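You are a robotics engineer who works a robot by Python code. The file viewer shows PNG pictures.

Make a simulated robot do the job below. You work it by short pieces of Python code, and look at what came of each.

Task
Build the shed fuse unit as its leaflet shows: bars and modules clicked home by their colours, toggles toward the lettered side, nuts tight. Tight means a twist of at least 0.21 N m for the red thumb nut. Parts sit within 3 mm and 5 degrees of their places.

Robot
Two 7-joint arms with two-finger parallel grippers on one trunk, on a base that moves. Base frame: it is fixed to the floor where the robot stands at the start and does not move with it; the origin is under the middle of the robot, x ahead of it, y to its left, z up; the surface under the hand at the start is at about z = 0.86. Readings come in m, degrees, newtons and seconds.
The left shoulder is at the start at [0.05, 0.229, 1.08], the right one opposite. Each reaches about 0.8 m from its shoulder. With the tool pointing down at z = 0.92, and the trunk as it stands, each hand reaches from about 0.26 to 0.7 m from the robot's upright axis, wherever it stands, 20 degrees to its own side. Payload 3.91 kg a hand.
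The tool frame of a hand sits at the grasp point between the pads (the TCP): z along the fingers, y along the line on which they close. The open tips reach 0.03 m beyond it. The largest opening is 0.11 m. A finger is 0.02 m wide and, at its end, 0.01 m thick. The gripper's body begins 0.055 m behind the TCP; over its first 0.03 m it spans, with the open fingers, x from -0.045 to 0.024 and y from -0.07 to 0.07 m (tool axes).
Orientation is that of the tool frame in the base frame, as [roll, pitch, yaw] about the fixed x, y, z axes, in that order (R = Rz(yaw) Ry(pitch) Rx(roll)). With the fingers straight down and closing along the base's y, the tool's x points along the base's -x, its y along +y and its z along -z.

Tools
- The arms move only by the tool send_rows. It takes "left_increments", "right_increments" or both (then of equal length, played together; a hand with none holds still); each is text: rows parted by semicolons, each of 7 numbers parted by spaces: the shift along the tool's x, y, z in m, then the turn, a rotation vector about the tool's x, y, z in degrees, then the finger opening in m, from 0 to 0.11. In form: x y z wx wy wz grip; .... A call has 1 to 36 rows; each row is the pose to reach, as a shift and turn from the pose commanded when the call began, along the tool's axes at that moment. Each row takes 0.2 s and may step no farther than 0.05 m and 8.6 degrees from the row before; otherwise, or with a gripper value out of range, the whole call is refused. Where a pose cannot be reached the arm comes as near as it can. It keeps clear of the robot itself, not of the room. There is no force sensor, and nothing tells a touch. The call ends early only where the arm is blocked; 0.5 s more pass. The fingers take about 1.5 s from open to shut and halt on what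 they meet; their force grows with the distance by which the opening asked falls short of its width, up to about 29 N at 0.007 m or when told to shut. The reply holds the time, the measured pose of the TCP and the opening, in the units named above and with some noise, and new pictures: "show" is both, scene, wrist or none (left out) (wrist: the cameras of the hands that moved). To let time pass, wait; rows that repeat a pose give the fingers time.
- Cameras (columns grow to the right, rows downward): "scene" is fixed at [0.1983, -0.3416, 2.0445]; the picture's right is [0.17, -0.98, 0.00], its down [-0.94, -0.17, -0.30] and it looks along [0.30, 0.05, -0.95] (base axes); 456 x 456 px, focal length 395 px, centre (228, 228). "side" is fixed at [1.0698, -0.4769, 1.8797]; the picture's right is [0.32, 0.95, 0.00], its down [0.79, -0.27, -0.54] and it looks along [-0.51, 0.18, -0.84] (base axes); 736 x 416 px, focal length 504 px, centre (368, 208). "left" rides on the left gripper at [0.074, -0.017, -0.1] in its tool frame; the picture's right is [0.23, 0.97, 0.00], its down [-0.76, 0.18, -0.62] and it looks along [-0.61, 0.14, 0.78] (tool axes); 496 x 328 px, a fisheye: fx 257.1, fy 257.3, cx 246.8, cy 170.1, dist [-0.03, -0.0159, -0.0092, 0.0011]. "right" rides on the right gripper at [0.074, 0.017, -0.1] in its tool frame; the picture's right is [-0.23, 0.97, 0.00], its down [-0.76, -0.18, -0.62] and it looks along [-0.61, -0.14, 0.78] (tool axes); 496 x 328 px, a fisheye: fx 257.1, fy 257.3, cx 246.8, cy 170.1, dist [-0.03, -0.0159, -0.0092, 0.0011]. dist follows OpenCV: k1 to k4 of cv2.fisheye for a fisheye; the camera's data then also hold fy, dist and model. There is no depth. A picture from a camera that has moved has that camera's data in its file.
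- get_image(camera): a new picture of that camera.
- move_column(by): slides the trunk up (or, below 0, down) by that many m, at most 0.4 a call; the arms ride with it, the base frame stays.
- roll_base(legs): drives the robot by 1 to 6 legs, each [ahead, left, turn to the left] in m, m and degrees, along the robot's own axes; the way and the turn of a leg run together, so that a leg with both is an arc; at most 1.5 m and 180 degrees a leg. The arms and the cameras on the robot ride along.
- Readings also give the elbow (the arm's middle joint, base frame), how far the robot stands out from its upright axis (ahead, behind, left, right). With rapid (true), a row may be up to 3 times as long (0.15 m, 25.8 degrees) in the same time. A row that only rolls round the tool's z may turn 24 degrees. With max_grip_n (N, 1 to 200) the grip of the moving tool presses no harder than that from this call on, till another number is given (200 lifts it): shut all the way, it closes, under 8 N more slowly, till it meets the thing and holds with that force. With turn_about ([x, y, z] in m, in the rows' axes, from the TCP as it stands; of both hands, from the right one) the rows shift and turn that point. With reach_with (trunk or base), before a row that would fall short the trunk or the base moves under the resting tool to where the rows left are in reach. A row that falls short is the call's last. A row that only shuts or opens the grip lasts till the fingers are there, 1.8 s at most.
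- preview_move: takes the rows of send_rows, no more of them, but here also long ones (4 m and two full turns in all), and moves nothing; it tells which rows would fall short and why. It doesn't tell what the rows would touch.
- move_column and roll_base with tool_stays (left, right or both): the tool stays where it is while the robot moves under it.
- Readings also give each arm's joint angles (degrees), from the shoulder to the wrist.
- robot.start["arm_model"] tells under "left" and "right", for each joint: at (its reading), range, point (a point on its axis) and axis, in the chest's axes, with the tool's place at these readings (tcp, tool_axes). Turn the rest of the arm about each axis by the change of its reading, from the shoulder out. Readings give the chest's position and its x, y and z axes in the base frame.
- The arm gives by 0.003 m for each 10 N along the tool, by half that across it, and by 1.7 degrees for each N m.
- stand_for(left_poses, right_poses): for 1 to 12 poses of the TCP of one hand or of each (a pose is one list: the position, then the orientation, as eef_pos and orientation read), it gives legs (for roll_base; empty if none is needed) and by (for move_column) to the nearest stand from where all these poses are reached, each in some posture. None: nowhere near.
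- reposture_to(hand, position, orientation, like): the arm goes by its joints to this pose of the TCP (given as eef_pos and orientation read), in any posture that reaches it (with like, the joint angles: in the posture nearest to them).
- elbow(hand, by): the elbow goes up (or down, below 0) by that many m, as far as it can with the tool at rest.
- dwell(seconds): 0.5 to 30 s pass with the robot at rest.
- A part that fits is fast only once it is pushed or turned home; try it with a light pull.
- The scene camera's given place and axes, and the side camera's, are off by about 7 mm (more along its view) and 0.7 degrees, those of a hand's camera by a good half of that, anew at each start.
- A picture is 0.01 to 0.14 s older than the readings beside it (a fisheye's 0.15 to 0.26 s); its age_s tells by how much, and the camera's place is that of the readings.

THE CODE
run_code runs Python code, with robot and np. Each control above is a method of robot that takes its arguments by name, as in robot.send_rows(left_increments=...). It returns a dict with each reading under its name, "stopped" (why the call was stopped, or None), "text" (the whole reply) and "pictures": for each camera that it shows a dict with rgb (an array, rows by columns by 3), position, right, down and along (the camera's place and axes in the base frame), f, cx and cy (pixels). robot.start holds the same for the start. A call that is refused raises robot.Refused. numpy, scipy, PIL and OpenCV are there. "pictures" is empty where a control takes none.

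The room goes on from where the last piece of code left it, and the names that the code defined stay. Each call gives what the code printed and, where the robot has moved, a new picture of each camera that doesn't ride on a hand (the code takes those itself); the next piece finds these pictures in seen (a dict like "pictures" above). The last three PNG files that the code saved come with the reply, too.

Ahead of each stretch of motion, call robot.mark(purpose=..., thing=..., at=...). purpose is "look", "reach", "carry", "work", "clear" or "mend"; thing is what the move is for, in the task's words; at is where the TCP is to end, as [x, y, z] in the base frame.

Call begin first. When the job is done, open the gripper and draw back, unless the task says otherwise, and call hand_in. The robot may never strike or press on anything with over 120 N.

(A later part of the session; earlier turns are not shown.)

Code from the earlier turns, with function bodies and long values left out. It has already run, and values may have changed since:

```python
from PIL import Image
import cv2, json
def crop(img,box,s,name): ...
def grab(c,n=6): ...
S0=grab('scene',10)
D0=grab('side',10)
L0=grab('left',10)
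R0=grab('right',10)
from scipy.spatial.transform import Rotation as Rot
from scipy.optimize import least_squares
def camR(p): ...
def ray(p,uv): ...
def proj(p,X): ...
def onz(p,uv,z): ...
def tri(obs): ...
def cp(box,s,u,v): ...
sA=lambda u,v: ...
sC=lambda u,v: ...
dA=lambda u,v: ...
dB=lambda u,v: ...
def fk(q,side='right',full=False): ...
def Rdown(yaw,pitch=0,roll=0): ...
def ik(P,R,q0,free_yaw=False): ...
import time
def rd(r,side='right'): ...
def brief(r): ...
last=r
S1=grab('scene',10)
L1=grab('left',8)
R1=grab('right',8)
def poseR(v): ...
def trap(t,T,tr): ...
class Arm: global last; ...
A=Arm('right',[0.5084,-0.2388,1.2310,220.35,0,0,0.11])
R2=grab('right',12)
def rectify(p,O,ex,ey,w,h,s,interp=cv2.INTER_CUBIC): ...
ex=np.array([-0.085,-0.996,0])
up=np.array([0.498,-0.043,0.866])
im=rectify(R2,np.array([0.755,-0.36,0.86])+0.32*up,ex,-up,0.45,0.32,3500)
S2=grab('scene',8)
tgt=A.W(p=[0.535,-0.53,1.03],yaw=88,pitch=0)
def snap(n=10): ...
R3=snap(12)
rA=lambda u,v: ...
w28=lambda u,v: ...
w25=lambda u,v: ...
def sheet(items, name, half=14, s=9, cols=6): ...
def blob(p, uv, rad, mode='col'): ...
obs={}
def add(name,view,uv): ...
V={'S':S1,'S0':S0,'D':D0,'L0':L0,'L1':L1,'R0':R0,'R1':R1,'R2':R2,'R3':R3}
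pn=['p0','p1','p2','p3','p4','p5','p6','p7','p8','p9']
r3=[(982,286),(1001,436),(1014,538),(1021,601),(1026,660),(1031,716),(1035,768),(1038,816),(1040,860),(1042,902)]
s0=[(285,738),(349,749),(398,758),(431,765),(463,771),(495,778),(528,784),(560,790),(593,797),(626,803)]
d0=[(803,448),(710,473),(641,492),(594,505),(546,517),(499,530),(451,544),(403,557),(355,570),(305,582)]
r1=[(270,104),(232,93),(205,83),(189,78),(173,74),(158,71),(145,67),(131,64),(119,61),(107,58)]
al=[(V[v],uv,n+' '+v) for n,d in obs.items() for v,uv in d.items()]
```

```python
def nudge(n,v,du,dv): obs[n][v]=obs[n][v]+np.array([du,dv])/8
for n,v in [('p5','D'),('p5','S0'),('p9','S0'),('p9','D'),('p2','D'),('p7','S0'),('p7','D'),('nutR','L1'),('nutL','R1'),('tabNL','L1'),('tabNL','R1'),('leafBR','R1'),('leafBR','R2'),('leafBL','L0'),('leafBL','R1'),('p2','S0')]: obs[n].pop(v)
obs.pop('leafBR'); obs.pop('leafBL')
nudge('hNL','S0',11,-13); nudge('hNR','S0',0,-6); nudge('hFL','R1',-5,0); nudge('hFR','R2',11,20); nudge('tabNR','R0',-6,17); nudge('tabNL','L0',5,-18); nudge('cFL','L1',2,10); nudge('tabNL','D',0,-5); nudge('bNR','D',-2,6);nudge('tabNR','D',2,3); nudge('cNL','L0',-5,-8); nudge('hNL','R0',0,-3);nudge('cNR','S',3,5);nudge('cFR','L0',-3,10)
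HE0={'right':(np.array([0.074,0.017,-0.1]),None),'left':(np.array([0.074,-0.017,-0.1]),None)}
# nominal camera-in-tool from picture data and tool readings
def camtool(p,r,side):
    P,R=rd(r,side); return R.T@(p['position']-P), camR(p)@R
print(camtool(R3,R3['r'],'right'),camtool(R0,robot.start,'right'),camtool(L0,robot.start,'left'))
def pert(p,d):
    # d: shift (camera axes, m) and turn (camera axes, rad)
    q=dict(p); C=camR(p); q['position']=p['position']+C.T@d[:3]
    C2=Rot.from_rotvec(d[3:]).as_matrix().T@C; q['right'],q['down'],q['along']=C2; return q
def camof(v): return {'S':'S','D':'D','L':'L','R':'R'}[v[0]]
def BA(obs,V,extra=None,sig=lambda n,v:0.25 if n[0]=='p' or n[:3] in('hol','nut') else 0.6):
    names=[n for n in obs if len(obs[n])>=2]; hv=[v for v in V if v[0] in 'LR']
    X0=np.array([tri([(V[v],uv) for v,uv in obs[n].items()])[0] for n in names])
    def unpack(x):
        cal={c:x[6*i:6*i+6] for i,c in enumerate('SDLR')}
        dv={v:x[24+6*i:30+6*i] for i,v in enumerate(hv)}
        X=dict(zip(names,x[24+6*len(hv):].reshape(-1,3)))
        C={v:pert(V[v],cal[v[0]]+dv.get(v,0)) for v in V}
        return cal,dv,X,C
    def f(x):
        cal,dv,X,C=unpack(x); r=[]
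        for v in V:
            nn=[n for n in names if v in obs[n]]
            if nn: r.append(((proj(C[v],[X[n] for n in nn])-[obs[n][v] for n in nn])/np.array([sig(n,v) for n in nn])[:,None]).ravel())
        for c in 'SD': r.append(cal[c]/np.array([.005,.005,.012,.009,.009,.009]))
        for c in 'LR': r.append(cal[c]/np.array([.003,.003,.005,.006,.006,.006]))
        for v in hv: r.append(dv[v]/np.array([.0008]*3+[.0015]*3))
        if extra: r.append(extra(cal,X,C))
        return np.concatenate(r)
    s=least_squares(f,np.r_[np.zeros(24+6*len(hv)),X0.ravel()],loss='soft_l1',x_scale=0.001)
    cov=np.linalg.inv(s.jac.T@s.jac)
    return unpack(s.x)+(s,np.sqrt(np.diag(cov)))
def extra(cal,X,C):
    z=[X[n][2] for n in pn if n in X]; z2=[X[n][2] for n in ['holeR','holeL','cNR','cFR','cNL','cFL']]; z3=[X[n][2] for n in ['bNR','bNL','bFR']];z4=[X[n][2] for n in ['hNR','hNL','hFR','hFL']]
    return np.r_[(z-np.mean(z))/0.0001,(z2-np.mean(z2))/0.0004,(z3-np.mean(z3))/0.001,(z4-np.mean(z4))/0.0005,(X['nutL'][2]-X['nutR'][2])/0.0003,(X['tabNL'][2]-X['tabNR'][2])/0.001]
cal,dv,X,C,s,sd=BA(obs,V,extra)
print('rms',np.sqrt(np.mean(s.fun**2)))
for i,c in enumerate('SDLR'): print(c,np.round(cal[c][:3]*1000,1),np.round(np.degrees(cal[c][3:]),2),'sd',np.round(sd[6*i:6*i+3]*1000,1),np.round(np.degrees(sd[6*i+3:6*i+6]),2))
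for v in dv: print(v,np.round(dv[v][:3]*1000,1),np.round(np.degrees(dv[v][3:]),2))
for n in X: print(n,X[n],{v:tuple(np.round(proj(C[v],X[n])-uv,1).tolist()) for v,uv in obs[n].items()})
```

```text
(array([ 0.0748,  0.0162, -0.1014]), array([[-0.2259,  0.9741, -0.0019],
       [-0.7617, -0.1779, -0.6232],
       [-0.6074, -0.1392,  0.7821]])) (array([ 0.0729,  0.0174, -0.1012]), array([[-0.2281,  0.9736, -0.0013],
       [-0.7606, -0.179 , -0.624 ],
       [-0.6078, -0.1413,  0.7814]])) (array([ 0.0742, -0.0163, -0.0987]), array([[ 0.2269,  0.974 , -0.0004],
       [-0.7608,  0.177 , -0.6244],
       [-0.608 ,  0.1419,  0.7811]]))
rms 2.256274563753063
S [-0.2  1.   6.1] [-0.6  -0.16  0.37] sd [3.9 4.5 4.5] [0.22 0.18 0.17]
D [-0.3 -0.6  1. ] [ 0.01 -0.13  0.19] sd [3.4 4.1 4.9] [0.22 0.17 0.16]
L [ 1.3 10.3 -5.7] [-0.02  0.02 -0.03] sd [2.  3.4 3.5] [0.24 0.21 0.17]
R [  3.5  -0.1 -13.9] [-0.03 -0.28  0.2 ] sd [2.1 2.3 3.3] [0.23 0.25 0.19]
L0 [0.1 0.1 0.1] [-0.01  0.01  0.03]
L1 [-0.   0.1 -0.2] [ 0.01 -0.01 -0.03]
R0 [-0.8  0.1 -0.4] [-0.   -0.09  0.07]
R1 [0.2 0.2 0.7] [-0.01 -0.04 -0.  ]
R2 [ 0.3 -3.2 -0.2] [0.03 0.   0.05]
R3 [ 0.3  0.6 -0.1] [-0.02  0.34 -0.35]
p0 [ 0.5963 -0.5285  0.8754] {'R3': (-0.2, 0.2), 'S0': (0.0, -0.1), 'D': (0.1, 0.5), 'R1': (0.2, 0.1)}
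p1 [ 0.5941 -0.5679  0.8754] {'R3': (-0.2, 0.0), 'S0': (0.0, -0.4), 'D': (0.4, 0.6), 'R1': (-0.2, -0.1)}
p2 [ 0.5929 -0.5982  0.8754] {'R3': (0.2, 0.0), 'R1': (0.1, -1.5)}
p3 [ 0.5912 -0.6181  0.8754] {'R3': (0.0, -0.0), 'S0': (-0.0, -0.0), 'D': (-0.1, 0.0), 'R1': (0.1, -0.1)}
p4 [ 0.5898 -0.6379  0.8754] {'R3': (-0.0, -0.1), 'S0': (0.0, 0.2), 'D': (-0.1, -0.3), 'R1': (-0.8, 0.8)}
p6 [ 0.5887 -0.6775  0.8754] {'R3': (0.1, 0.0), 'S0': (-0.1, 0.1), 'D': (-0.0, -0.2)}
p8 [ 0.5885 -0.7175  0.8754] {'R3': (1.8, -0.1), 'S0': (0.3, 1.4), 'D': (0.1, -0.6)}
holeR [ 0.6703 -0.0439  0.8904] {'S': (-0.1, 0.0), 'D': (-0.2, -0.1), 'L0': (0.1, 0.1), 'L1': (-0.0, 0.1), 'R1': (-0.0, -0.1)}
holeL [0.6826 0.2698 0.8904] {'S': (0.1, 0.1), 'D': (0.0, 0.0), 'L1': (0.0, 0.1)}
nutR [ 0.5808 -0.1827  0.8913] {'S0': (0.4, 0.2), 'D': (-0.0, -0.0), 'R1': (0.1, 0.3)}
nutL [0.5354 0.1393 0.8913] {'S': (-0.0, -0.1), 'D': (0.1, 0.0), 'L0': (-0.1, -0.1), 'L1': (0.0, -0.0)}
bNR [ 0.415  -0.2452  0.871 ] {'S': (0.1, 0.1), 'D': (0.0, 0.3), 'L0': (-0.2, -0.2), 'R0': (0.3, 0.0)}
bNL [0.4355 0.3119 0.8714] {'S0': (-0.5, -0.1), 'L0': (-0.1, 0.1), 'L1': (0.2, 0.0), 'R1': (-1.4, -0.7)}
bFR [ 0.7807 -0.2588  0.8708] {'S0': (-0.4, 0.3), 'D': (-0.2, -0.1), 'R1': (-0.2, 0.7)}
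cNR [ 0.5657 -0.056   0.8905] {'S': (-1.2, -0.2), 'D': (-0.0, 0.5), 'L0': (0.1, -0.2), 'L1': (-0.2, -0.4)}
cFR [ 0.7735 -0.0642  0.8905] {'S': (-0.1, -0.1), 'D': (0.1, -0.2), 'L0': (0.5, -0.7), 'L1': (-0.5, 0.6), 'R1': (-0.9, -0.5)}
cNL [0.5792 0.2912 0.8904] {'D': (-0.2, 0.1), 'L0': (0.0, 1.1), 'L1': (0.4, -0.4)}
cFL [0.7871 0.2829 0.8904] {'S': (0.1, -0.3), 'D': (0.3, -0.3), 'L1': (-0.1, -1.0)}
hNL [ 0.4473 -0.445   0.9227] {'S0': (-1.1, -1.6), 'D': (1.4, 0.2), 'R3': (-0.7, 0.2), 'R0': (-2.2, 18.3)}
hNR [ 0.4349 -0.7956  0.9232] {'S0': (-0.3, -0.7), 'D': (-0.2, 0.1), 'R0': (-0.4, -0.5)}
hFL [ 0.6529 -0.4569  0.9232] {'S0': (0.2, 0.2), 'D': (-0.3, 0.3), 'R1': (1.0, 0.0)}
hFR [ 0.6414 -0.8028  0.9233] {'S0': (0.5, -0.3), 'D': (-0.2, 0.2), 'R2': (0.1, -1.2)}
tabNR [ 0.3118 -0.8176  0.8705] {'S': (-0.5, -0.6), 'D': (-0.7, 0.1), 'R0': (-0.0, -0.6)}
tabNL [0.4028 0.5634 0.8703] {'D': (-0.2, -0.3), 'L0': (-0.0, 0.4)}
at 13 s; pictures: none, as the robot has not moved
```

```python
obs['hNL'].pop('R0')
# nominal right camera in tool frame
al_=np.array([-0.6074,-0.1408,0.7818]); al_/=np.linalg.norm(al_); ri=np.cross(al_,[0,0,-1.]); ri/=np.linalg.norm(ri); ri*=np.sign(ri[1]); dn=np.cross(al_,ri)
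CT0=dict(R3); CT0.update(position=np.array([0.0738,0.017,-0.1003]),right=ri,down=dn,along=al_); print(ri,dn,al_)
def draw(p,lines,box,s,name=None,img=None,col=(0,255,255),gain=1):
    rgb=p['rgb'] if gain==1 else (255*(p['rgb']/255.)**(1/gain)).astype(np.uint8)
    im=np.array(Image.fromarray(rgb).crop(box).resize((int((box[2]-box[0])*s),int((box[3]-box[1])*s)),Image.BICUBIC)) if img is None else img
    for L in lines:
        L=np.array(L,float); pts=np.vstack([np.linspace(L[i],L[i+1],8) for i in range(len(L)-1)])
        uv=(proj(p,pts)+0.5-np.array(box[:2]))*s
        cv2.polylines(im,[np.round((uv-0.5)*16).astype(np.int32)],False,col,1,cv2.LINE_AA,4)
    if name: Image.fromarray(im).save(name)
    return im
def fingers(w):
    L=[]
    for sg in (1,-1):
        y=sg*w/2; yo=y+sg*0.01
        L+=[[(0.01,y,-0.05),(0.01,y,0.03),(-0.01,y,0.03),(-0.01,y,-0.05)],[(0.01,y,0.03),(0.01,yo,0.03),(0.01,yo,0.0)]]
    return L
CT0['rgb']=R2['rgb']
im=draw(CT0,fingers(0.1101),(70,80,440,260),4.2,gain=1.5)
draw(pert(CT0,cal['R']),fingers(0.1101),(70,80,440,260),4.2,'a.png',img=im,col=(255,0,0))
crop((255*(R2['rgb']/255.)**.7).astype(np.uint8),(90,135,190,250),9,'b.png')
crop((255*(R1['rgb']/255.)**.6).astype(np.uint8),(315,95,435,225),9,'c.png')
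```

```text
[-0.2258  0.9742 -0.    ] [-0.7616 -0.1765 -0.6235] [-0.6074 -0.1408  0.7818]
at 13 s; pictures: a.png, b.png, c.png
```

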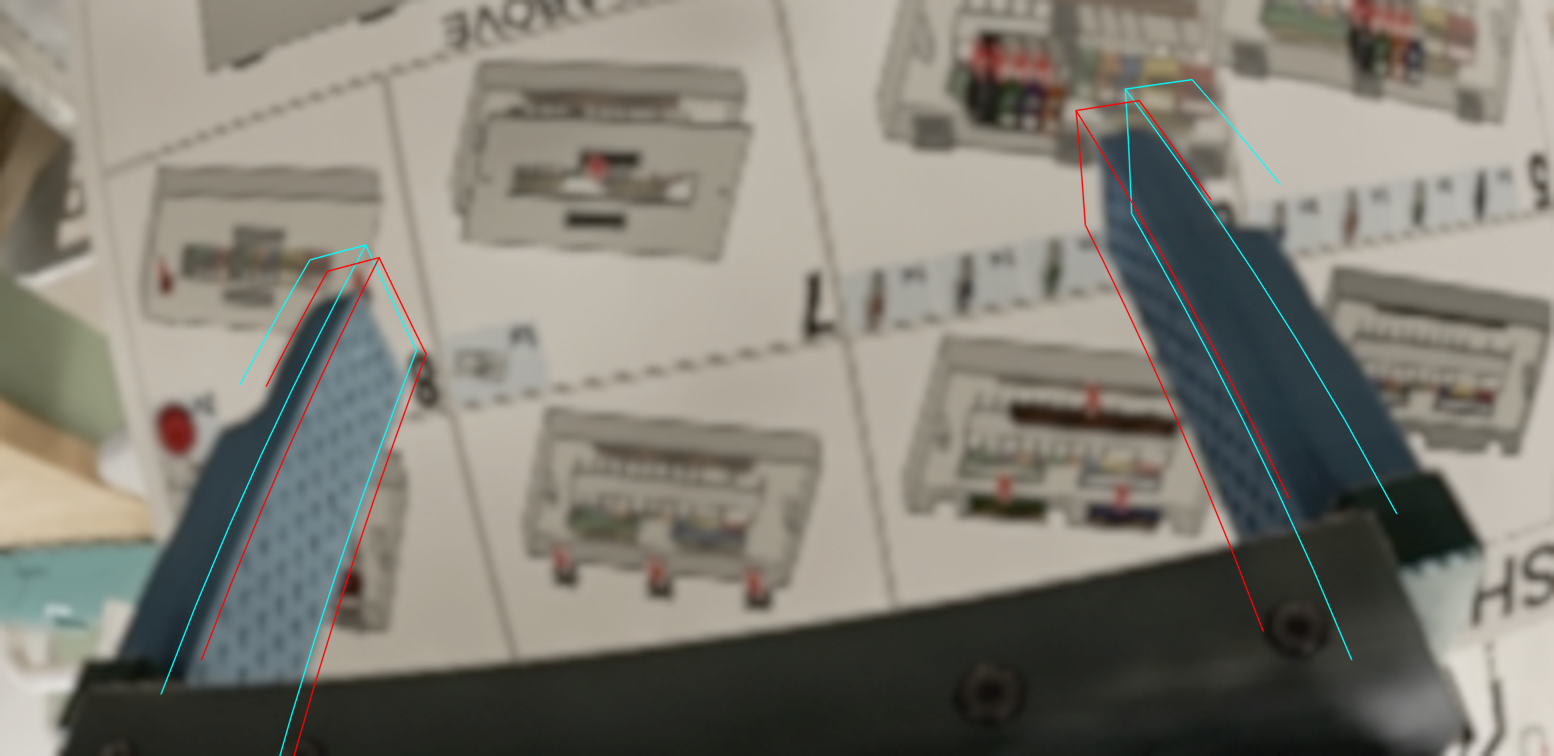

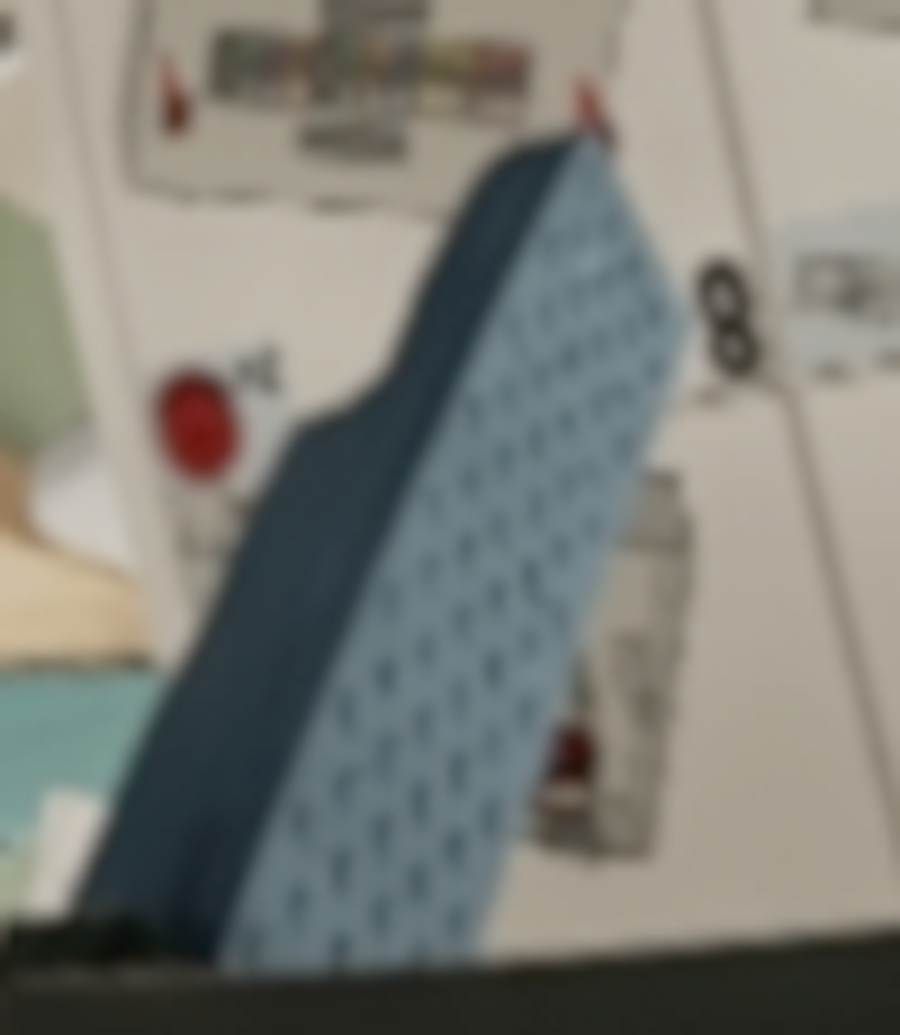

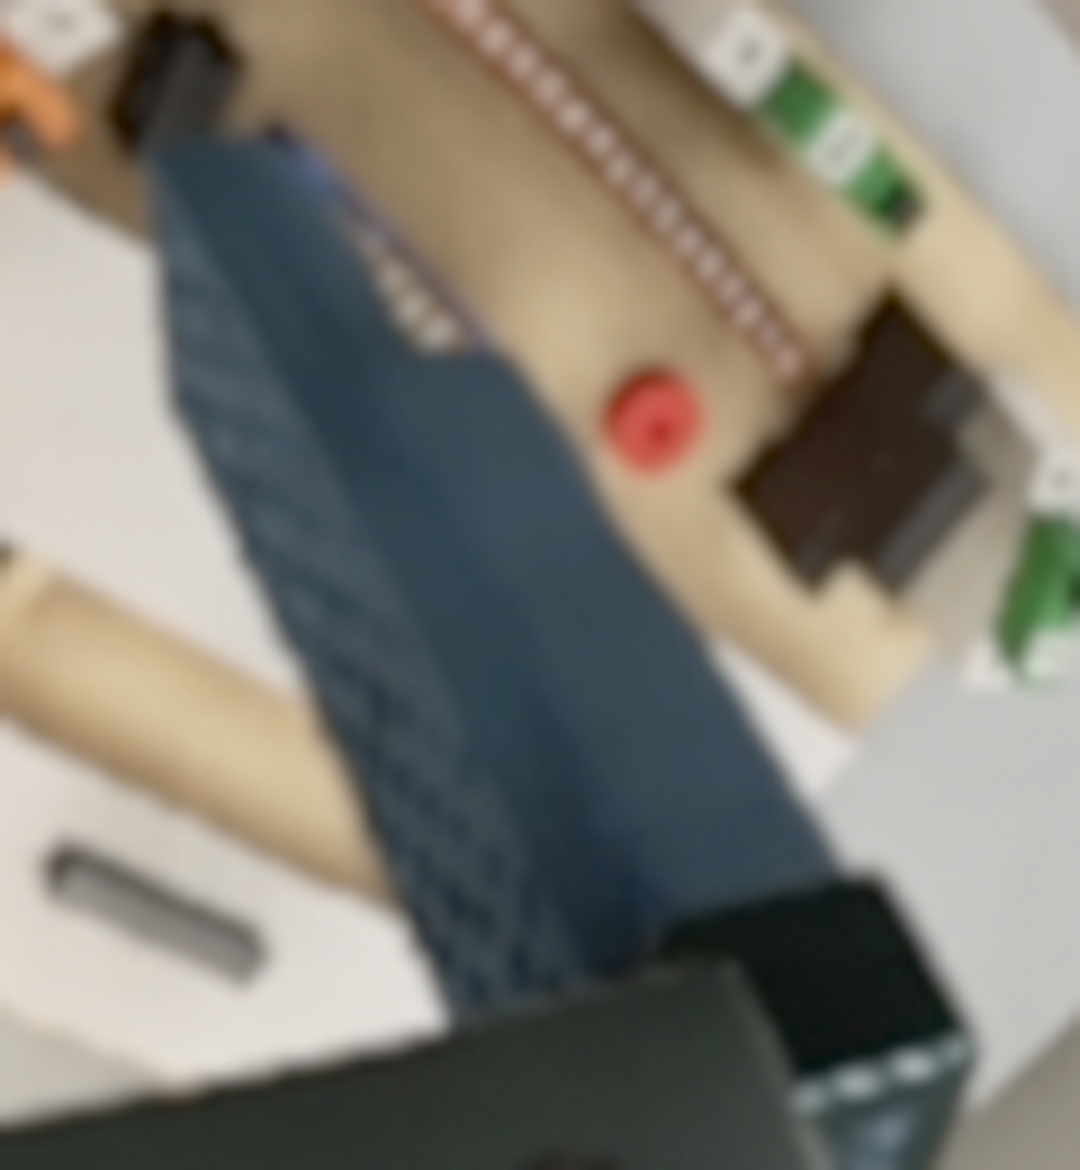

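```python
fL=lambda u,v: cp((90,135),9,u,v); fR=lambda u,v: cp((315,95),9,u,v)
FO=[(-1,1,True,fL(590,130)),(-1,-1,True,fL(692,318)),(1,1,True,fR(150,150)),(1,-1,True,fR(170,400)),
    (-1,1,False,fL(215,970)),(-1,-1,False,fL(472,950)),(-1,1,False,fL(395,530)),(-1,-1,False,fL(580,635)),(1,-1,False,fR(450,1020)),(1,1,False,fR(590,975)),(1,-1,False,fR(320,715))]
def fing_res(c,w=0.11,hw=0.01,zt=0.03):
    p=pert(CT0,c); r=[]
    for sy,sx,tip,uv in FO:
        if tip: r+=list(proj(p,[sx*hw,sy*w/2,zt])-uv)
        else:
            a=np.array([sx*hw,sy*w/2,0])-p['position']; n=np.cross(a,[0,0,1.]); n/=np.linalg.norm(n)
            r.append(257*n@ray(p,uv)[0])
    return np.array(r)
s=least_squares(lambda x:np.r_[fing_res(x[:6],hw=0.01+x[6])/0.4,x[3:6]/0.006,x[6]/0.0005],np.zeros(7),x_scale=0.001)
print('fingers only',s.x[:3]*1000,np.degrees(s.x[3:6]),s.x[6],np.round(fing_res(s.x[:6],hw=0.01+s.x[6]),1),pert(CT0,s.x[:6])['position'])
def extra2(cal,X,C): return np.r_[extra(cal,X,C),fing_res(cal['R'])/0.4]
cal,dv,X,C,s,sd=BA(obs,V,extra2)
def report():
    print('cost',s.cost)
    for i,c in enumerate('SDLR'): print(c,np.round(cal[c][:3]*1000,1),np.round(np.degrees(cal[c][3:]),2),'sd',np.round(sd[6*i:6*i+3]*1000,1),np.round(np.degrees(sd[6*i+3:6*i+6]),2))
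    for v in dv: print(v,np.round(dv[v][:3]*1000,1),np.round(np.degrees(dv[v][3:]),2))
    for n in X: print(n,X[n],{v:tuple(np.round(proj(C[v],X[n])-uv,1).tolist()) for v,uv in obs[n].items()})
    print(np.round(fing_res(cal['R']),1))
report()
```

```text
fingers only [ 4.4341 -5.8317 -3.654 ] [-0.1587 -0.597   0.1178] -0.0007092278864764476 [-0.1 -0.7  0.   0.6  0.2  0.6 -0.3 -0.5 -0.  -0.1 -0.1  0.2  0.2 -0.3  0.2] [ 0.0795  0.0229 -0.0995]
cost 94.90672288139464
S [ 1.2  1.2 12.5] [-0.64 -0.15  0.24] sd [3.9 4.6 3.6] [0.22 0.18 0.15]
D [-0.2  3.5  4.7] [-0.19 -0.16  0.08] sd [3.4 4.5 4.2] [0.24 0.17 0.14]
L [1.  5.2 1.9] [-0.02 -0.01 -0.12] sd [1.9 2.5 1.9] [0.23 0.2  0.16]
R [ 4.  -5.5 -4.3] [-0.09 -0.47  0.01] sd [0.6 0.5 0.4] [0.17 0.2  0.13]
L0 [0.1 0.2 0.4] [-0.03  0.01  0.03]
L1 [-0.1 -0.  -0.3] [ 0.02 -0.01 -0.04]
R0 [-0.2 -0.1 -0.2] [ 0.   -0.05  0.04]
R1 [ 0.1  0.3 -0.1] [-0.   -0.06 -0.02]
R2 [ 0.1 -2.4 -0.4] [ 0.04 -0.01  0.05]
R3 [ 0.5  0.4 -0. ] [-0.01  1.18 -0.13]
p0 [ 0.5994 -0.5308  0.8651] {'R3': (-0.1, 0.1), 'S0': (0.0, 0.0), 'D': (0.1, 0.4), 'R1': (0.1, 0.0)}
p1 [ 0.5974 -0.5703  0.8651] {'R3': (-0.2, 0.0), 'S0': (0.0, -0.4), 'D': (0.3, 0.5), 'R1': (-0.3, -0.2)}
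p2 [ 0.5964 -0.6007  0.8651] {'R3': (0.2, -0.0), 'R1': (0.1, -1.5)}
p3 [ 0.5948 -0.6206  0.8651] {'R3': (0.0, -0.0), 'S0': (-0.0, -0.0), 'D': (-0.1, -0.0), 'R1': (0.1, -0.0)}
p4 [ 0.5935 -0.6405  0.865 ] {'R3': (-0.0, -0.1), 'S0': (0.0, 0.2), 'D': (-0.0, -0.2), 'R1': (-0.8, 0.9)}
p6 [ 0.5926 -0.6803  0.865 ] {'R3': (0.1, 0.1), 'S0': (-0.1, 0.0), 'D': (-0.0, -0.1)}
p8 [ 0.5924 -0.7203  0.865 ] {'R3': (1.6, -0.0), 'S0': (0.3, 1.3), 'D': (0.1, -0.5)}
holeR [ 0.6728 -0.0443  0.8795] {'S': (-0.0, 0.0), 'D': (-0.2, -0.0), 'L0': (0.1, 0.1), 'L1': (-0.0, 0.0), 'R1': (0.1, -0.0)}
holeL [0.6846 0.2706 0.8796] {'S': (0.1, 0.1), 'D': (-0.0, 0.0), 'L1': (0.0, 0.1)}
nutR [ 0.5833 -0.1836  0.8803] {'S0': (0.4, 0.3), 'D': (0.0, 0.0), 'R1': (0.1, 0.2)}
nutL [0.5372 0.1395 0.8803] {'S': (-0.0, -0.1), 'D': (0.2, -0.0), 'L0': (-0.1, -0.1), 'L1': (-0.0, -0.0)}
bNR [ 0.4168 -0.2465  0.8601] {'S': (-0.0, 0.2), 'D': (0.1, 0.0), 'L0': (-0.0, -0.2), 'R0': (0.0, 0.2)}
bNL [0.4365 0.3123 0.8604] {'S0': (-0.5, -0.2), 'L0': (-0.1, 0.1), 'L1': (0.2, -0.0), 'R1': (-0.7, -0.4)}
bFR [ 0.7841 -0.2596  0.8599] {'S0': (-0.4, 0.3), 'D': (-0.3, -0.0), 'R1': (-0.1, 0.6)}
cNR [ 0.5678 -0.0566  0.8796] {'S': (-1.2, -0.2), 'D': (-0.1, 0.4), 'L0': (0.1, -0.1), 'L1': (-0.2, -0.4)}
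cFR [ 0.7764 -0.0644  0.8797] {'S': (-0.0, -0.1), 'D': (0.0, -0.1), 'L0': (0.6, -0.8), 'L1': (-0.5, 0.6), 'R1': (-0.8, -0.4)}
cNL [0.5808 0.2918 0.8796] {'D': (-0.2, 0.0), 'L0': (0.0, 1.2), 'L1': (0.4, -0.4)}
cFL [0.7894 0.284  0.8796] {'S': (0.0, -0.3), 'D': (0.3, -0.2), 'L1': (-0.1, -1.0)}
hNL [ 0.4516 -0.4488  0.9144] {'S0': (-0.4, -2.2), 'D': (0.7, 0.4), 'R3': (-0.2, 0.5)}
hNR [ 0.4384 -0.7983  0.9144] {'S0': (-0.4, -0.8), 'D': (-0.2, -0.2), 'R0': (-0.7, 0.1)}
hFL [ 0.6561 -0.4586  0.9145] {'S0': (0.2, 0.1), 'D': (-0.3, -0.0), 'R1': (0.5, 0.2)}
hFR [ 0.6463 -0.8053  0.9147] {'S0': (0.5, -0.7), 'D': (-0.1, 0.4), 'R2': (-0.1, -2.9)}
tabNR [ 0.3148 -0.8217  0.8594] {'S': (-0.6, -0.6), 'D': (-0.9, 0.1), 'R0': (-0.0, -0.6)}
tabNL [0.4037 0.564  0.8592] {'D': (-0.2, -0.3), 'L0': (-0.1, 0.4)}
[ 0.  -1.9  0.8  1.1  0.1 -0.3 -0.3  0.6  0.7 -1.3  0.5 -0.8  0.8 -1.2  0.7]
at 13 s; pictures: none, as the robot has not moved
```

```python
def top(p,cx,cy,z,wx,wy,s,yaw=0):
    # top view: up = +x', left = +y'
    c,sn=np.cos(np.radians(yaw)),np.sin(np.radians(yaw)); ex=np.array([c,sn,0]); ey=np.array([-sn,c,0])
    return rectify(p,np.array([cx,cy,z])+ex*wx/2+ey*wy/2,-ey,-ex,wy,wx,s)
R3c=pert(R3,cal['R'])
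for n in pn:
    print(n,[np.round(onz(c,obs[n][v],0.865)[:2],4) for v,c in (('R3',R3c),('S0',C['S0']),('D',C['D']),('R1',C['R1'])) if v in obs[n]])
ims=[top(p,0.548,-0.627,0.865,0.24,0.38,2000,-2) for p in (R3c,C['S0'],C['D'],C['R1'])]
Image.fromarray(np.vstack([np.hstack(ims[:2]),np.hstack(ims[2:])])).save('a.png')
print(R3['r']['text'])
```

```text
p0 [array([ 0.5941, -0.5294]), array([ 0.5994, -0.5306]), array([ 0.5985, -0.5308]), array([ 0.5994, -0.531 ])]
p1 [array([ 0.5916, -0.5688]), array([ 0.5961, -0.5704]), array([ 0.5961, -0.5708]), array([ 0.5977, -0.5694])]
p2 [array([ 0.5897, -0.5989]), array([ 0.5998, -0.5999])]
p3 [array([ 0.588 , -0.6188]), array([ 0.5946, -0.6206]), array([ 0.5949, -0.6204]), array([ 0.5948, -0.6209])]
p4 [array([ 0.5865, -0.6386]), array([ 0.594 , -0.6403]), array([ 0.5941, -0.6405]), array([ 0.591 , -0.6385])]
p5 [array([ 0.586 , -0.6583])]
p6 [array([ 0.5849, -0.6778]), array([ 0.5926, -0.6805]), array([ 0.5927, -0.6803])]
p7 [array([ 0.5836, -0.6973])]
p8 [array([ 0.5819, -0.7169]), array([ 0.5965, -0.7193]), array([ 0.5935, -0.7207])]
p9 [array([ 0.581 , -0.7368])]
time: 12.8
left_eef_pos: [0.3896, 0.0866, 1.2975]
left_orientation: [180.0, 0.0, -139.6]
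left_width: 0.1101
left_joint angles: [120.1, 1.5, -80.1, 56.7, -68.8, 114.3, -117.5]
left_elbow: [0.1303, 0.1707, 1.3578]
right_eef_pos: [0.5366, -0.5291, 1.0305]
right_orientation: [-179.9, 0.1, 87.7]
right_width: 0.1101
right_joint angles: [52.3, 130.4, -72.3, 113.1, -72.5, 70.0, -64.1]
right_elbow: [0.2678, -0.6246, 1.3192]
right joints allow a turn about the tool's z of: [270.0, -110.0]
trunk travel left (down, up): [-0.42, 0.083]
robot x, y, heading: [0.0333, -0.1986, 40.3]
stands out: [0.504, 0.295, 0.295, 0.633]
chest position: [0.0306, -0.1999, 1.1989]
chest axes: [[0.7623, 0.6472, -0.0001], [-0.6472, 0.7623, 0.0], [0.0, 0.0, 1.0]]
at 13 s; pictures: a.png
```

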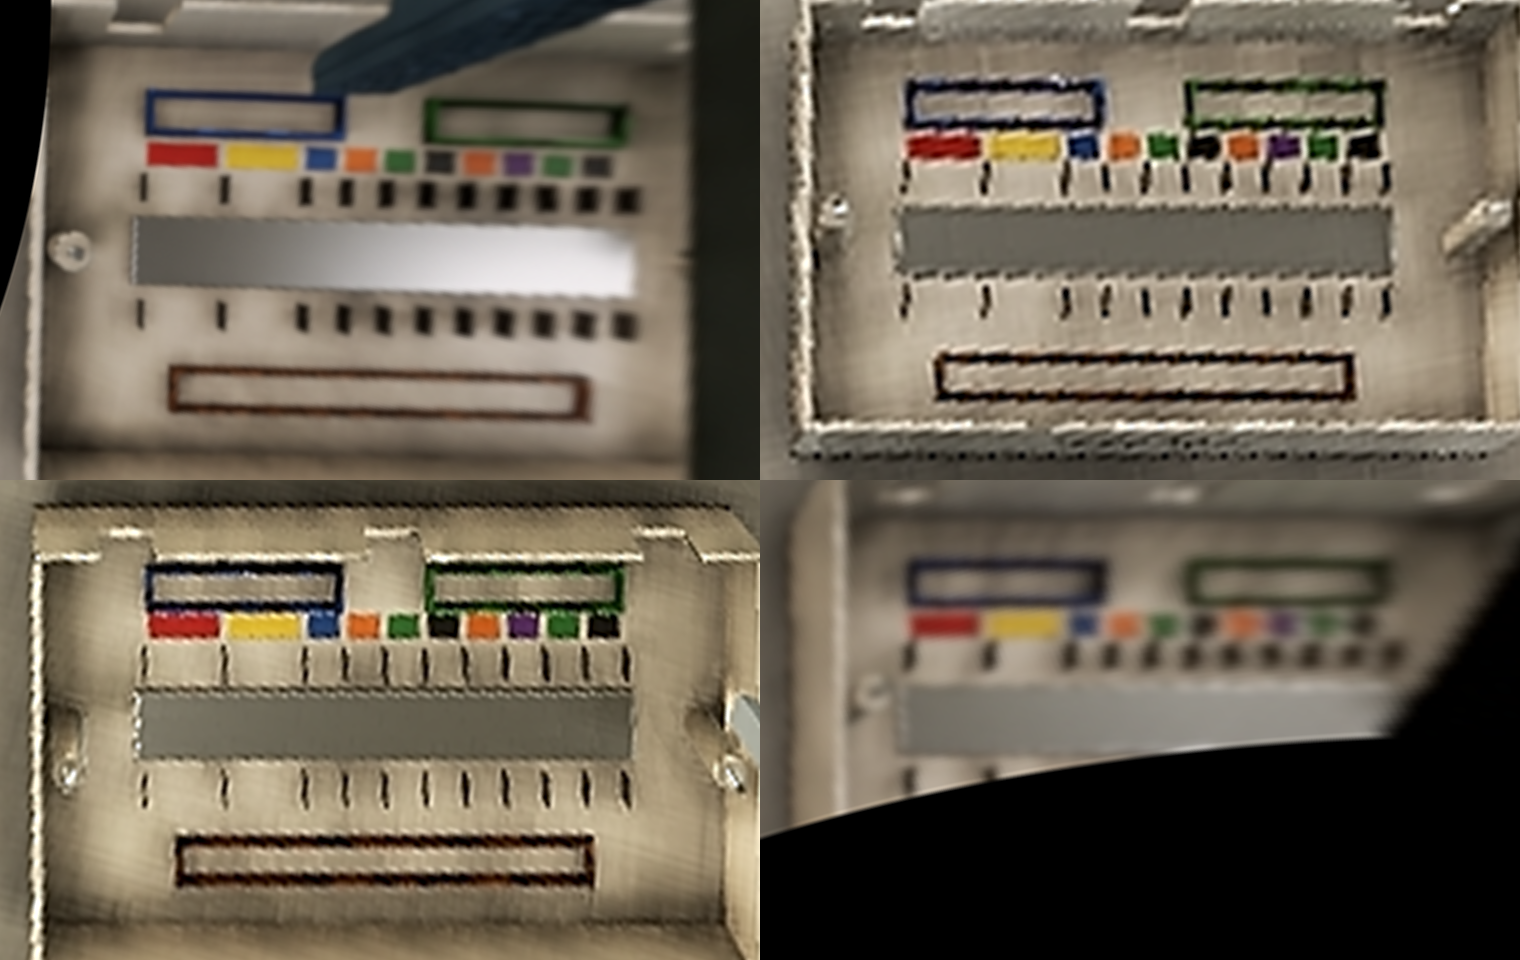

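```python
for i in range(6):
    r=robot.get_image(camera='right'); p=r['pictures']['right']
    print(r['taken'],p['age_s'],p['position'],np.round(blob(p,obs['p3']['R3'],10)-obs['p3']['R3'],2),np.round(blob(p,obs['p8']['R3'],10)-obs['p8']['R3'],2))
    if i==2: time.sleep(1.0)
print(R3['position'],R3['age_s'])
```

```text
0.248 [ 0.556  -0.4548  1.1317] [-0.    0.01] [-0.03 -0.01]
 0.248 [ 0.556  -0.4548  1.1317] [-0.01 -0.  ] [-0.01  0.  ]
 0.248 [ 0.556  -0.4548  1.1317] [-0.  0.] [-0.01  0.  ]
 0.248 [ 0.556  -0.4548  1.1317] [-0.    0.01] [0.   0.01]
 0.248 [ 0.556  -0.4548  1.1317] [ 0.01 -0.  ] [ 0.   -0.01]
 0.248 [ 0.556  -0.4548  1.1317] [0. 0.] [ 0.03 -0.02]
[ 0.556  -0.4548  1.1317] 0.248
at 13 s; pictures: none, as the robot has not moved
```

```python
LOOSE={'R2','R3'}
def BA(obs,V,extra=None,sig=lambda n,v:0.25 if n[0]=='p' or n[:3] in('hol','nut') else 0.6):
    names=[n for n in obs if len(obs[n])>=2]; hv=[v for v in V if v[0] in 'LR']
    X0=np.array([tri([(V[v],uv) for v,uv in obs[n].items()])[0] for n in names])
    def unpack(x):
        cal={c:x[6*i:6*i+6] for i,c in enumerate('SDLR')}
        dv={v:x[24+6*i:30+6*i] for i,v in enumerate(hv)}
        X=dict(zip(names,x[24+6*len(hv):].reshape(-1,3)))
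        C={v:pert(V[v],cal[v[0]]+dv.get(v,0)) for v in V}
        return cal,dv,X,C
    def f(x):
        cal,dv,X,C=unpack(x); r=[]
        for v in V:
            nn=[n for n in names if v in obs[n]]
            if nn: r.append(((proj(C[v],[X[n] for n in nn])-[obs[n][v] for n in nn])/np.array([sig(n,v) for n in nn])[:,None]).ravel())
        for c in 'SD': r.append(cal[c]/np.array([.005,.005,.012,.009,.009,.009]))
        for c in 'LR': r.append(cal[c]/np.array([.004,.004,.005,.006,.006,.006]))
        for v in hv: r.append(dv[v]/np.array([.0008]*3+[.0015]*3)/(8 if v in LOOSE else 1))
        if extra: r.append(extra(cal,X,C))
        return np.concatenate(r)
    s=least_squares(f,np.r_[np.zeros(24+6*len(hv)),X0.ravel()],loss='soft_l1',x_scale=0.001)
    cov=np.linalg.inv(s.jac.T@s.jac)
    return unpack(s.x)+(s,np.sqrt(np.diag(cov)))
obs['p8'].pop('S0'); obs['p2'].pop('R1'); obs['p4'].pop('R1')
def extra2(cal,X,C): return np.r_[extra(cal,X,C),fing_res(cal['R'],hw=0.0095)/0.4]
cal,dv,X,C,s,sd=BA(obs,V,extra2); report()
HY=-2.0
Image.fromarray(top(C['R3'],0.548,-0.627,0.865,0.24,0.38,4000,HY)).save('a.png')
Image.fromarray(top(C['D'],0.548,-0.627,0.865,0.26,0.38,4000,HY)).save('b.png')
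```

```text
cost 38.364118802011404
S [ 2.1  1.6 12.9] [-0.63 -0.16  0.24] sd [4.1 4.7 4.6] [0.22 0.19 0.16]
D [0.  4.4 4.2] [-0.15 -0.21  0.07] sd [3.4 4.8 5.4] [0.25 0.17 0.17]
L [0.8 5.4 1.8] [ 0.04 -0.04 -0.12] sd [2.1 2.5 1.9] [0.23 0.21 0.18]
R [ 4.6 -5.6 -3.7] [-0.07 -0.69  0.11] sd [0.6 0.5 0.4] [0.18 0.21 0.13]
L0 [0.  0.2 0.4] [-0.03 -0.    0.03]
L1 [ 0.  -0.1 -0.3] [ 0.03 -0.   -0.03]
R0 [-0.1 -0.2 -0.1] [ 0.01 -0.02  0.04]
R1 [ 0.2  0.2 -0.1] [ 0.    0.   -0.05]
R2 [ 0.3 -5.  -2.5] [ 0.21 -0.11  0.21]
R3 [ 1.6  1.  -0.8] [-0.27  1.22 -1.31]
p0 [ 0.5984 -0.5313  0.8646] {'R3': (0.1, 0.0), 'S0': (-0.0, 0.3), 'D': (0.1, 0.0), 'R1': (0.1, -0.1)}
p1 [ 0.5967 -0.571   0.8646] {'R3': (-0.1, 0.0), 'S0': (0.0, -0.2), 'D': (0.3, 0.3), 'R1': (-0.3, -0.2)}
p3 [ 0.5946 -0.6214  0.8646] {'R3': (-0.1, -0.1), 'S0': (0.0, 0.0), 'D': (-0.1, -0.0), 'R1': (-0.0, 0.3)}
p4 [ 0.5938 -0.6414  0.8646] {'R3': (0.1, -0.1), 'S0': (0.1, 0.1), 'D': (-0.1, -0.1)}
p6 [ 0.593  -0.6811  0.8646] {'R3': (-0.2, 0.0), 'S0': (-0.0, -0.1), 'D': (0.0, 0.2)}
p8 [ 0.5916 -0.7213  0.8645] {'R3': (0.2, 0.1), 'D': (0.0, -0.8)}
holeR [ 0.6728 -0.0451  0.8795] {'S': (-0.0, 0.0), 'D': (-0.3, 0.0), 'L0': (0.0, 0.2), 'L1': (-0.0, 0.0), 'R1': (0.2, -0.0)}
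holeL [0.6845 0.2698 0.8796] {'S': (0.1, 0.1), 'D': (-0.0, 0.0), 'L1': (0.0, 0.1)}
nutR [ 0.5832 -0.1841  0.8803] {'S0': (0.3, 0.3), 'D': (0.1, -0.0), 'R1': (0.0, 0.1)}
nutL [0.5371 0.1388 0.8804] {'S': (-0.1, -0.1), 'D': (0.2, -0.0), 'L0': (-0.1, -0.1), 'L1': (-0.0, -0.0)}
bNR [ 0.4167 -0.2472  0.8601] {'S': (-0.0, 0.2), 'D': (0.1, 0.0), 'L0': (0.0, -0.1), 'R0': (-0.0, 0.2)}
bNL [0.4367 0.3115 0.8603] {'S0': (-0.4, -0.2), 'L0': (-0.2, 0.1), 'L1': (0.1, -0.0), 'R1': (-0.3, -0.6)}
bFR [ 0.7841 -0.2603  0.8599] {'S0': (-0.4, 0.3), 'D': (-0.3, -0.1), 'R1': (-0.1, 0.7)}
cNR [ 0.5678 -0.0573  0.8796] {'S': (-1.2, -0.2), 'D': (-0.1, 0.4), 'L0': (0.1, -0.1), 'L1': (-0.2, -0.4)}
cFR [ 0.7764 -0.0651  0.8797] {'S': (-0.0, -0.1), 'D': (0.0, -0.1), 'L0': (0.6, -0.7), 'L1': (-0.5, 0.6), 'R1': (-0.6, -0.4)}
cNL [0.5807 0.291  0.8796] {'D': (-0.2, 0.0), 'L0': (0.0, 1.2), 'L1': (0.4, -0.4)}
cFL [0.7893 0.2832 0.8796] {'S': (0.0, -0.3), 'D': (0.3, -0.2), 'L1': (-0.1, -0.9)}
hNL [ 0.4481 -0.4507  0.9124] {'S0': (-0.2, -0.8), 'D': (-0.1, -0.2), 'R3': (-0.0, 0.1)}
hNR [ 0.4378 -0.7999  0.9125] {'S0': (-0.3, -0.5), 'D': (-0.1, -0.0), 'R0': (-0.4, -0.1)}
hFL [ 0.656  -0.4593  0.9126] {'S0': (0.2, 0.3), 'D': (-0.2, 0.2), 'R1': (0.7, 0.1)}
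hFR [ 0.6449 -0.8063  0.9125] {'S0': (0.4, -0.1), 'D': (0.2, -0.0), 'R2': (-0.0, -0.1)}
tabNR [ 0.314  -0.8227  0.8588] {'S': (-0.5, -0.3), 'D': (-0.8, 0.0), 'R0': (0.1, -0.3)}
tabNL [0.4035 0.5636 0.8586] {'D': (-0.1, -0.2), 'L0': (-0.1, 0.2)}
[-0.3 -1.5  0.6  1.4  0.1 -0.5 -0.2  0.5  1.2 -1.   0.9 -0.6  0.7 -1.1  0.6]
at 13 s; pictures: a.png, b.png
```

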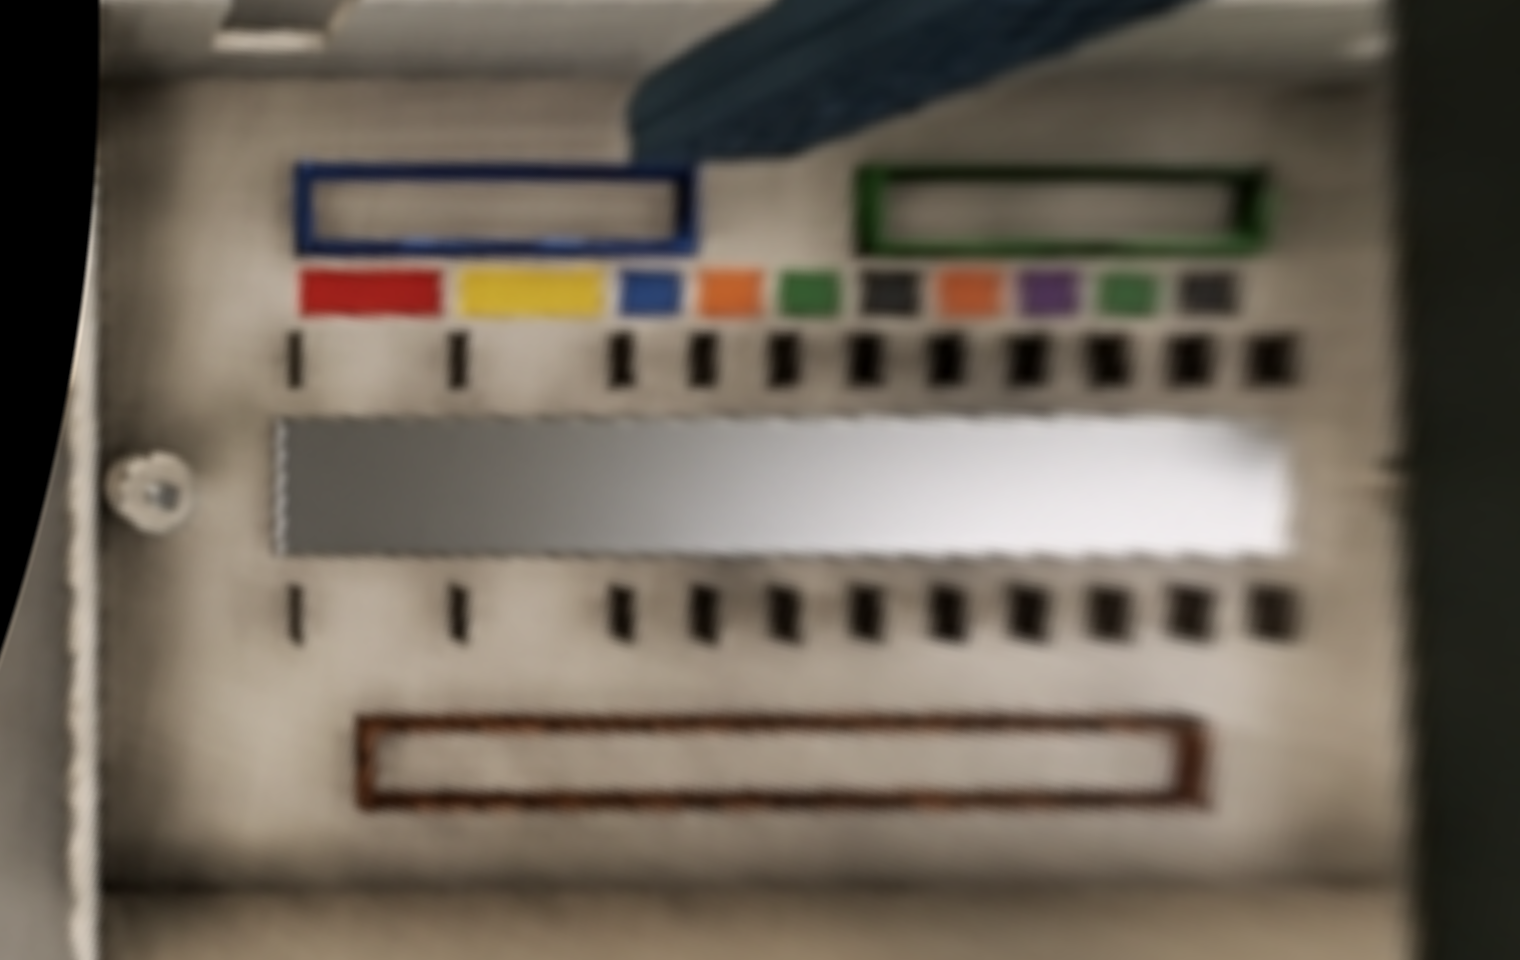

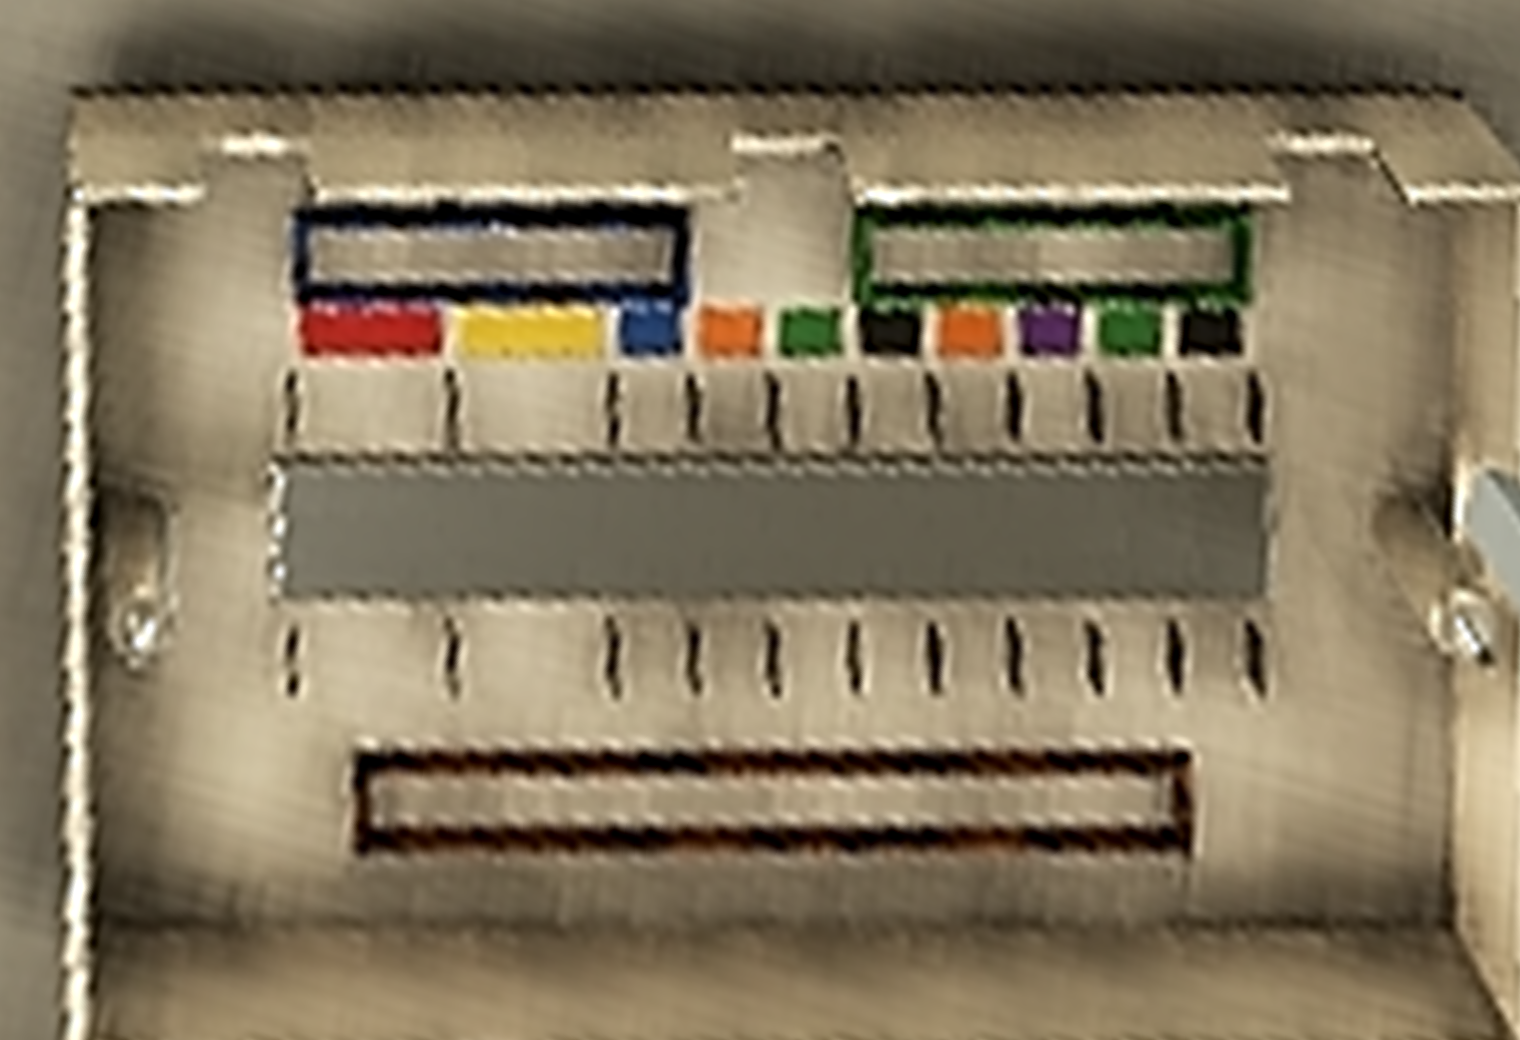

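```python
import os, shutil
print(os.cpu_count(), shutil.which('gcc'))
CAL={k:v.copy() for k,v in cal.items()}
Sc=pert(S2,CAL['S']); Dc=C['D']
def T(*o):
    X_,e=tri(list(o)); return np.round(X_,4),[x.tolist() for x in e]
print('red label',T((Sc,sC(1040,717)),(Dc,dA(203,370)),(C['R1'],w28(764,152)),(C['L0'],w25(300,147))))
print('purple label',T((Sc,sC(1066,367)),(Dc,dA(407,697)),(C['R1'],w28(658,409))))
print('green A label',T((Sc,sC(446,722)),(Dc,dA(710,126)),(C['L0'],w25(797,150)),(C['L1'],w28(623,151))))
print('orangeB screw',T((Sc,sC(868,802)),(Dc,dA(323,267)),(C['L0'],w25(447,73)),(C['R1'],w28(916,147))))
print('orangeB toggle',T((Sc,sC(797,713)),(Dc,dA(420,262)),(C['L0'],w25(486,136)),(C['R1'],w28(947,223))))
def grid(im,cx,cy,wx,wy,s,step=0.05):
    im=im.copy()
    for x in np.arange(np.ceil((cx-wx/2)/step)*step,cx+wx/2,step):
        v=int((cx+wx/2-x)*s); cv2.putText(im,'%.2f'%x,(2,v),0,0.4,(0,255,255),1)
        for y in np.arange(np.ceil((cy-wy/2)/step)*step,cy+wy/2,step):
            u=int((cy+wy/2-y)*s); cv2.drawMarker(im,(u,v),(0,255,255),cv2.MARKER_CROSS,7); cv2.putText(im,'%.2f'%y,(u,12),0,0.4,(0,255,255),1)
    return im
for nm,p in (('a.png',Sc),('b.png',Dc),('c.png',C['L0'])):
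    Image.fromarray(grid(top(p,0.6,0.025,0.875,0.4,0.6,2600),0.6,0.025,0.4,0.6,2600)).save(nm)
```

```text
2 None
red label (array([ 0.4976, -0.1983,  0.9293]), [[-0.0, 0.1], [-0.2, 0.1], [0.1, 1.4], [-0.3, -1.0]])
purple label (array([ 0.679 , -0.1771,  0.9315]), [[0.3, 0.4], [-0.0, 0.1], [0.3, 0.8]])
green A label (array([0.4456, 0.0839, 0.9311]), [[-0.1, 0.2], [0.4, -0.2], [-0.8, -0.4], [-0.3, 0.2]])
orangeB screw (array([ 0.4486, -0.1179,  0.9073]), [[-0.9, -0.6], [-0.5, 0.5], [-0.8, -0.9], [-0.1, -0.2]])
orangeB toggle (array([ 0.4779, -0.0835,  0.9345]), [[0.1, 0.3], [-0.1, 0.3], [-0.6, -0.5], [0.5, 0.9]])
at 13 s; pictures: a.png, b.png, c.png
```

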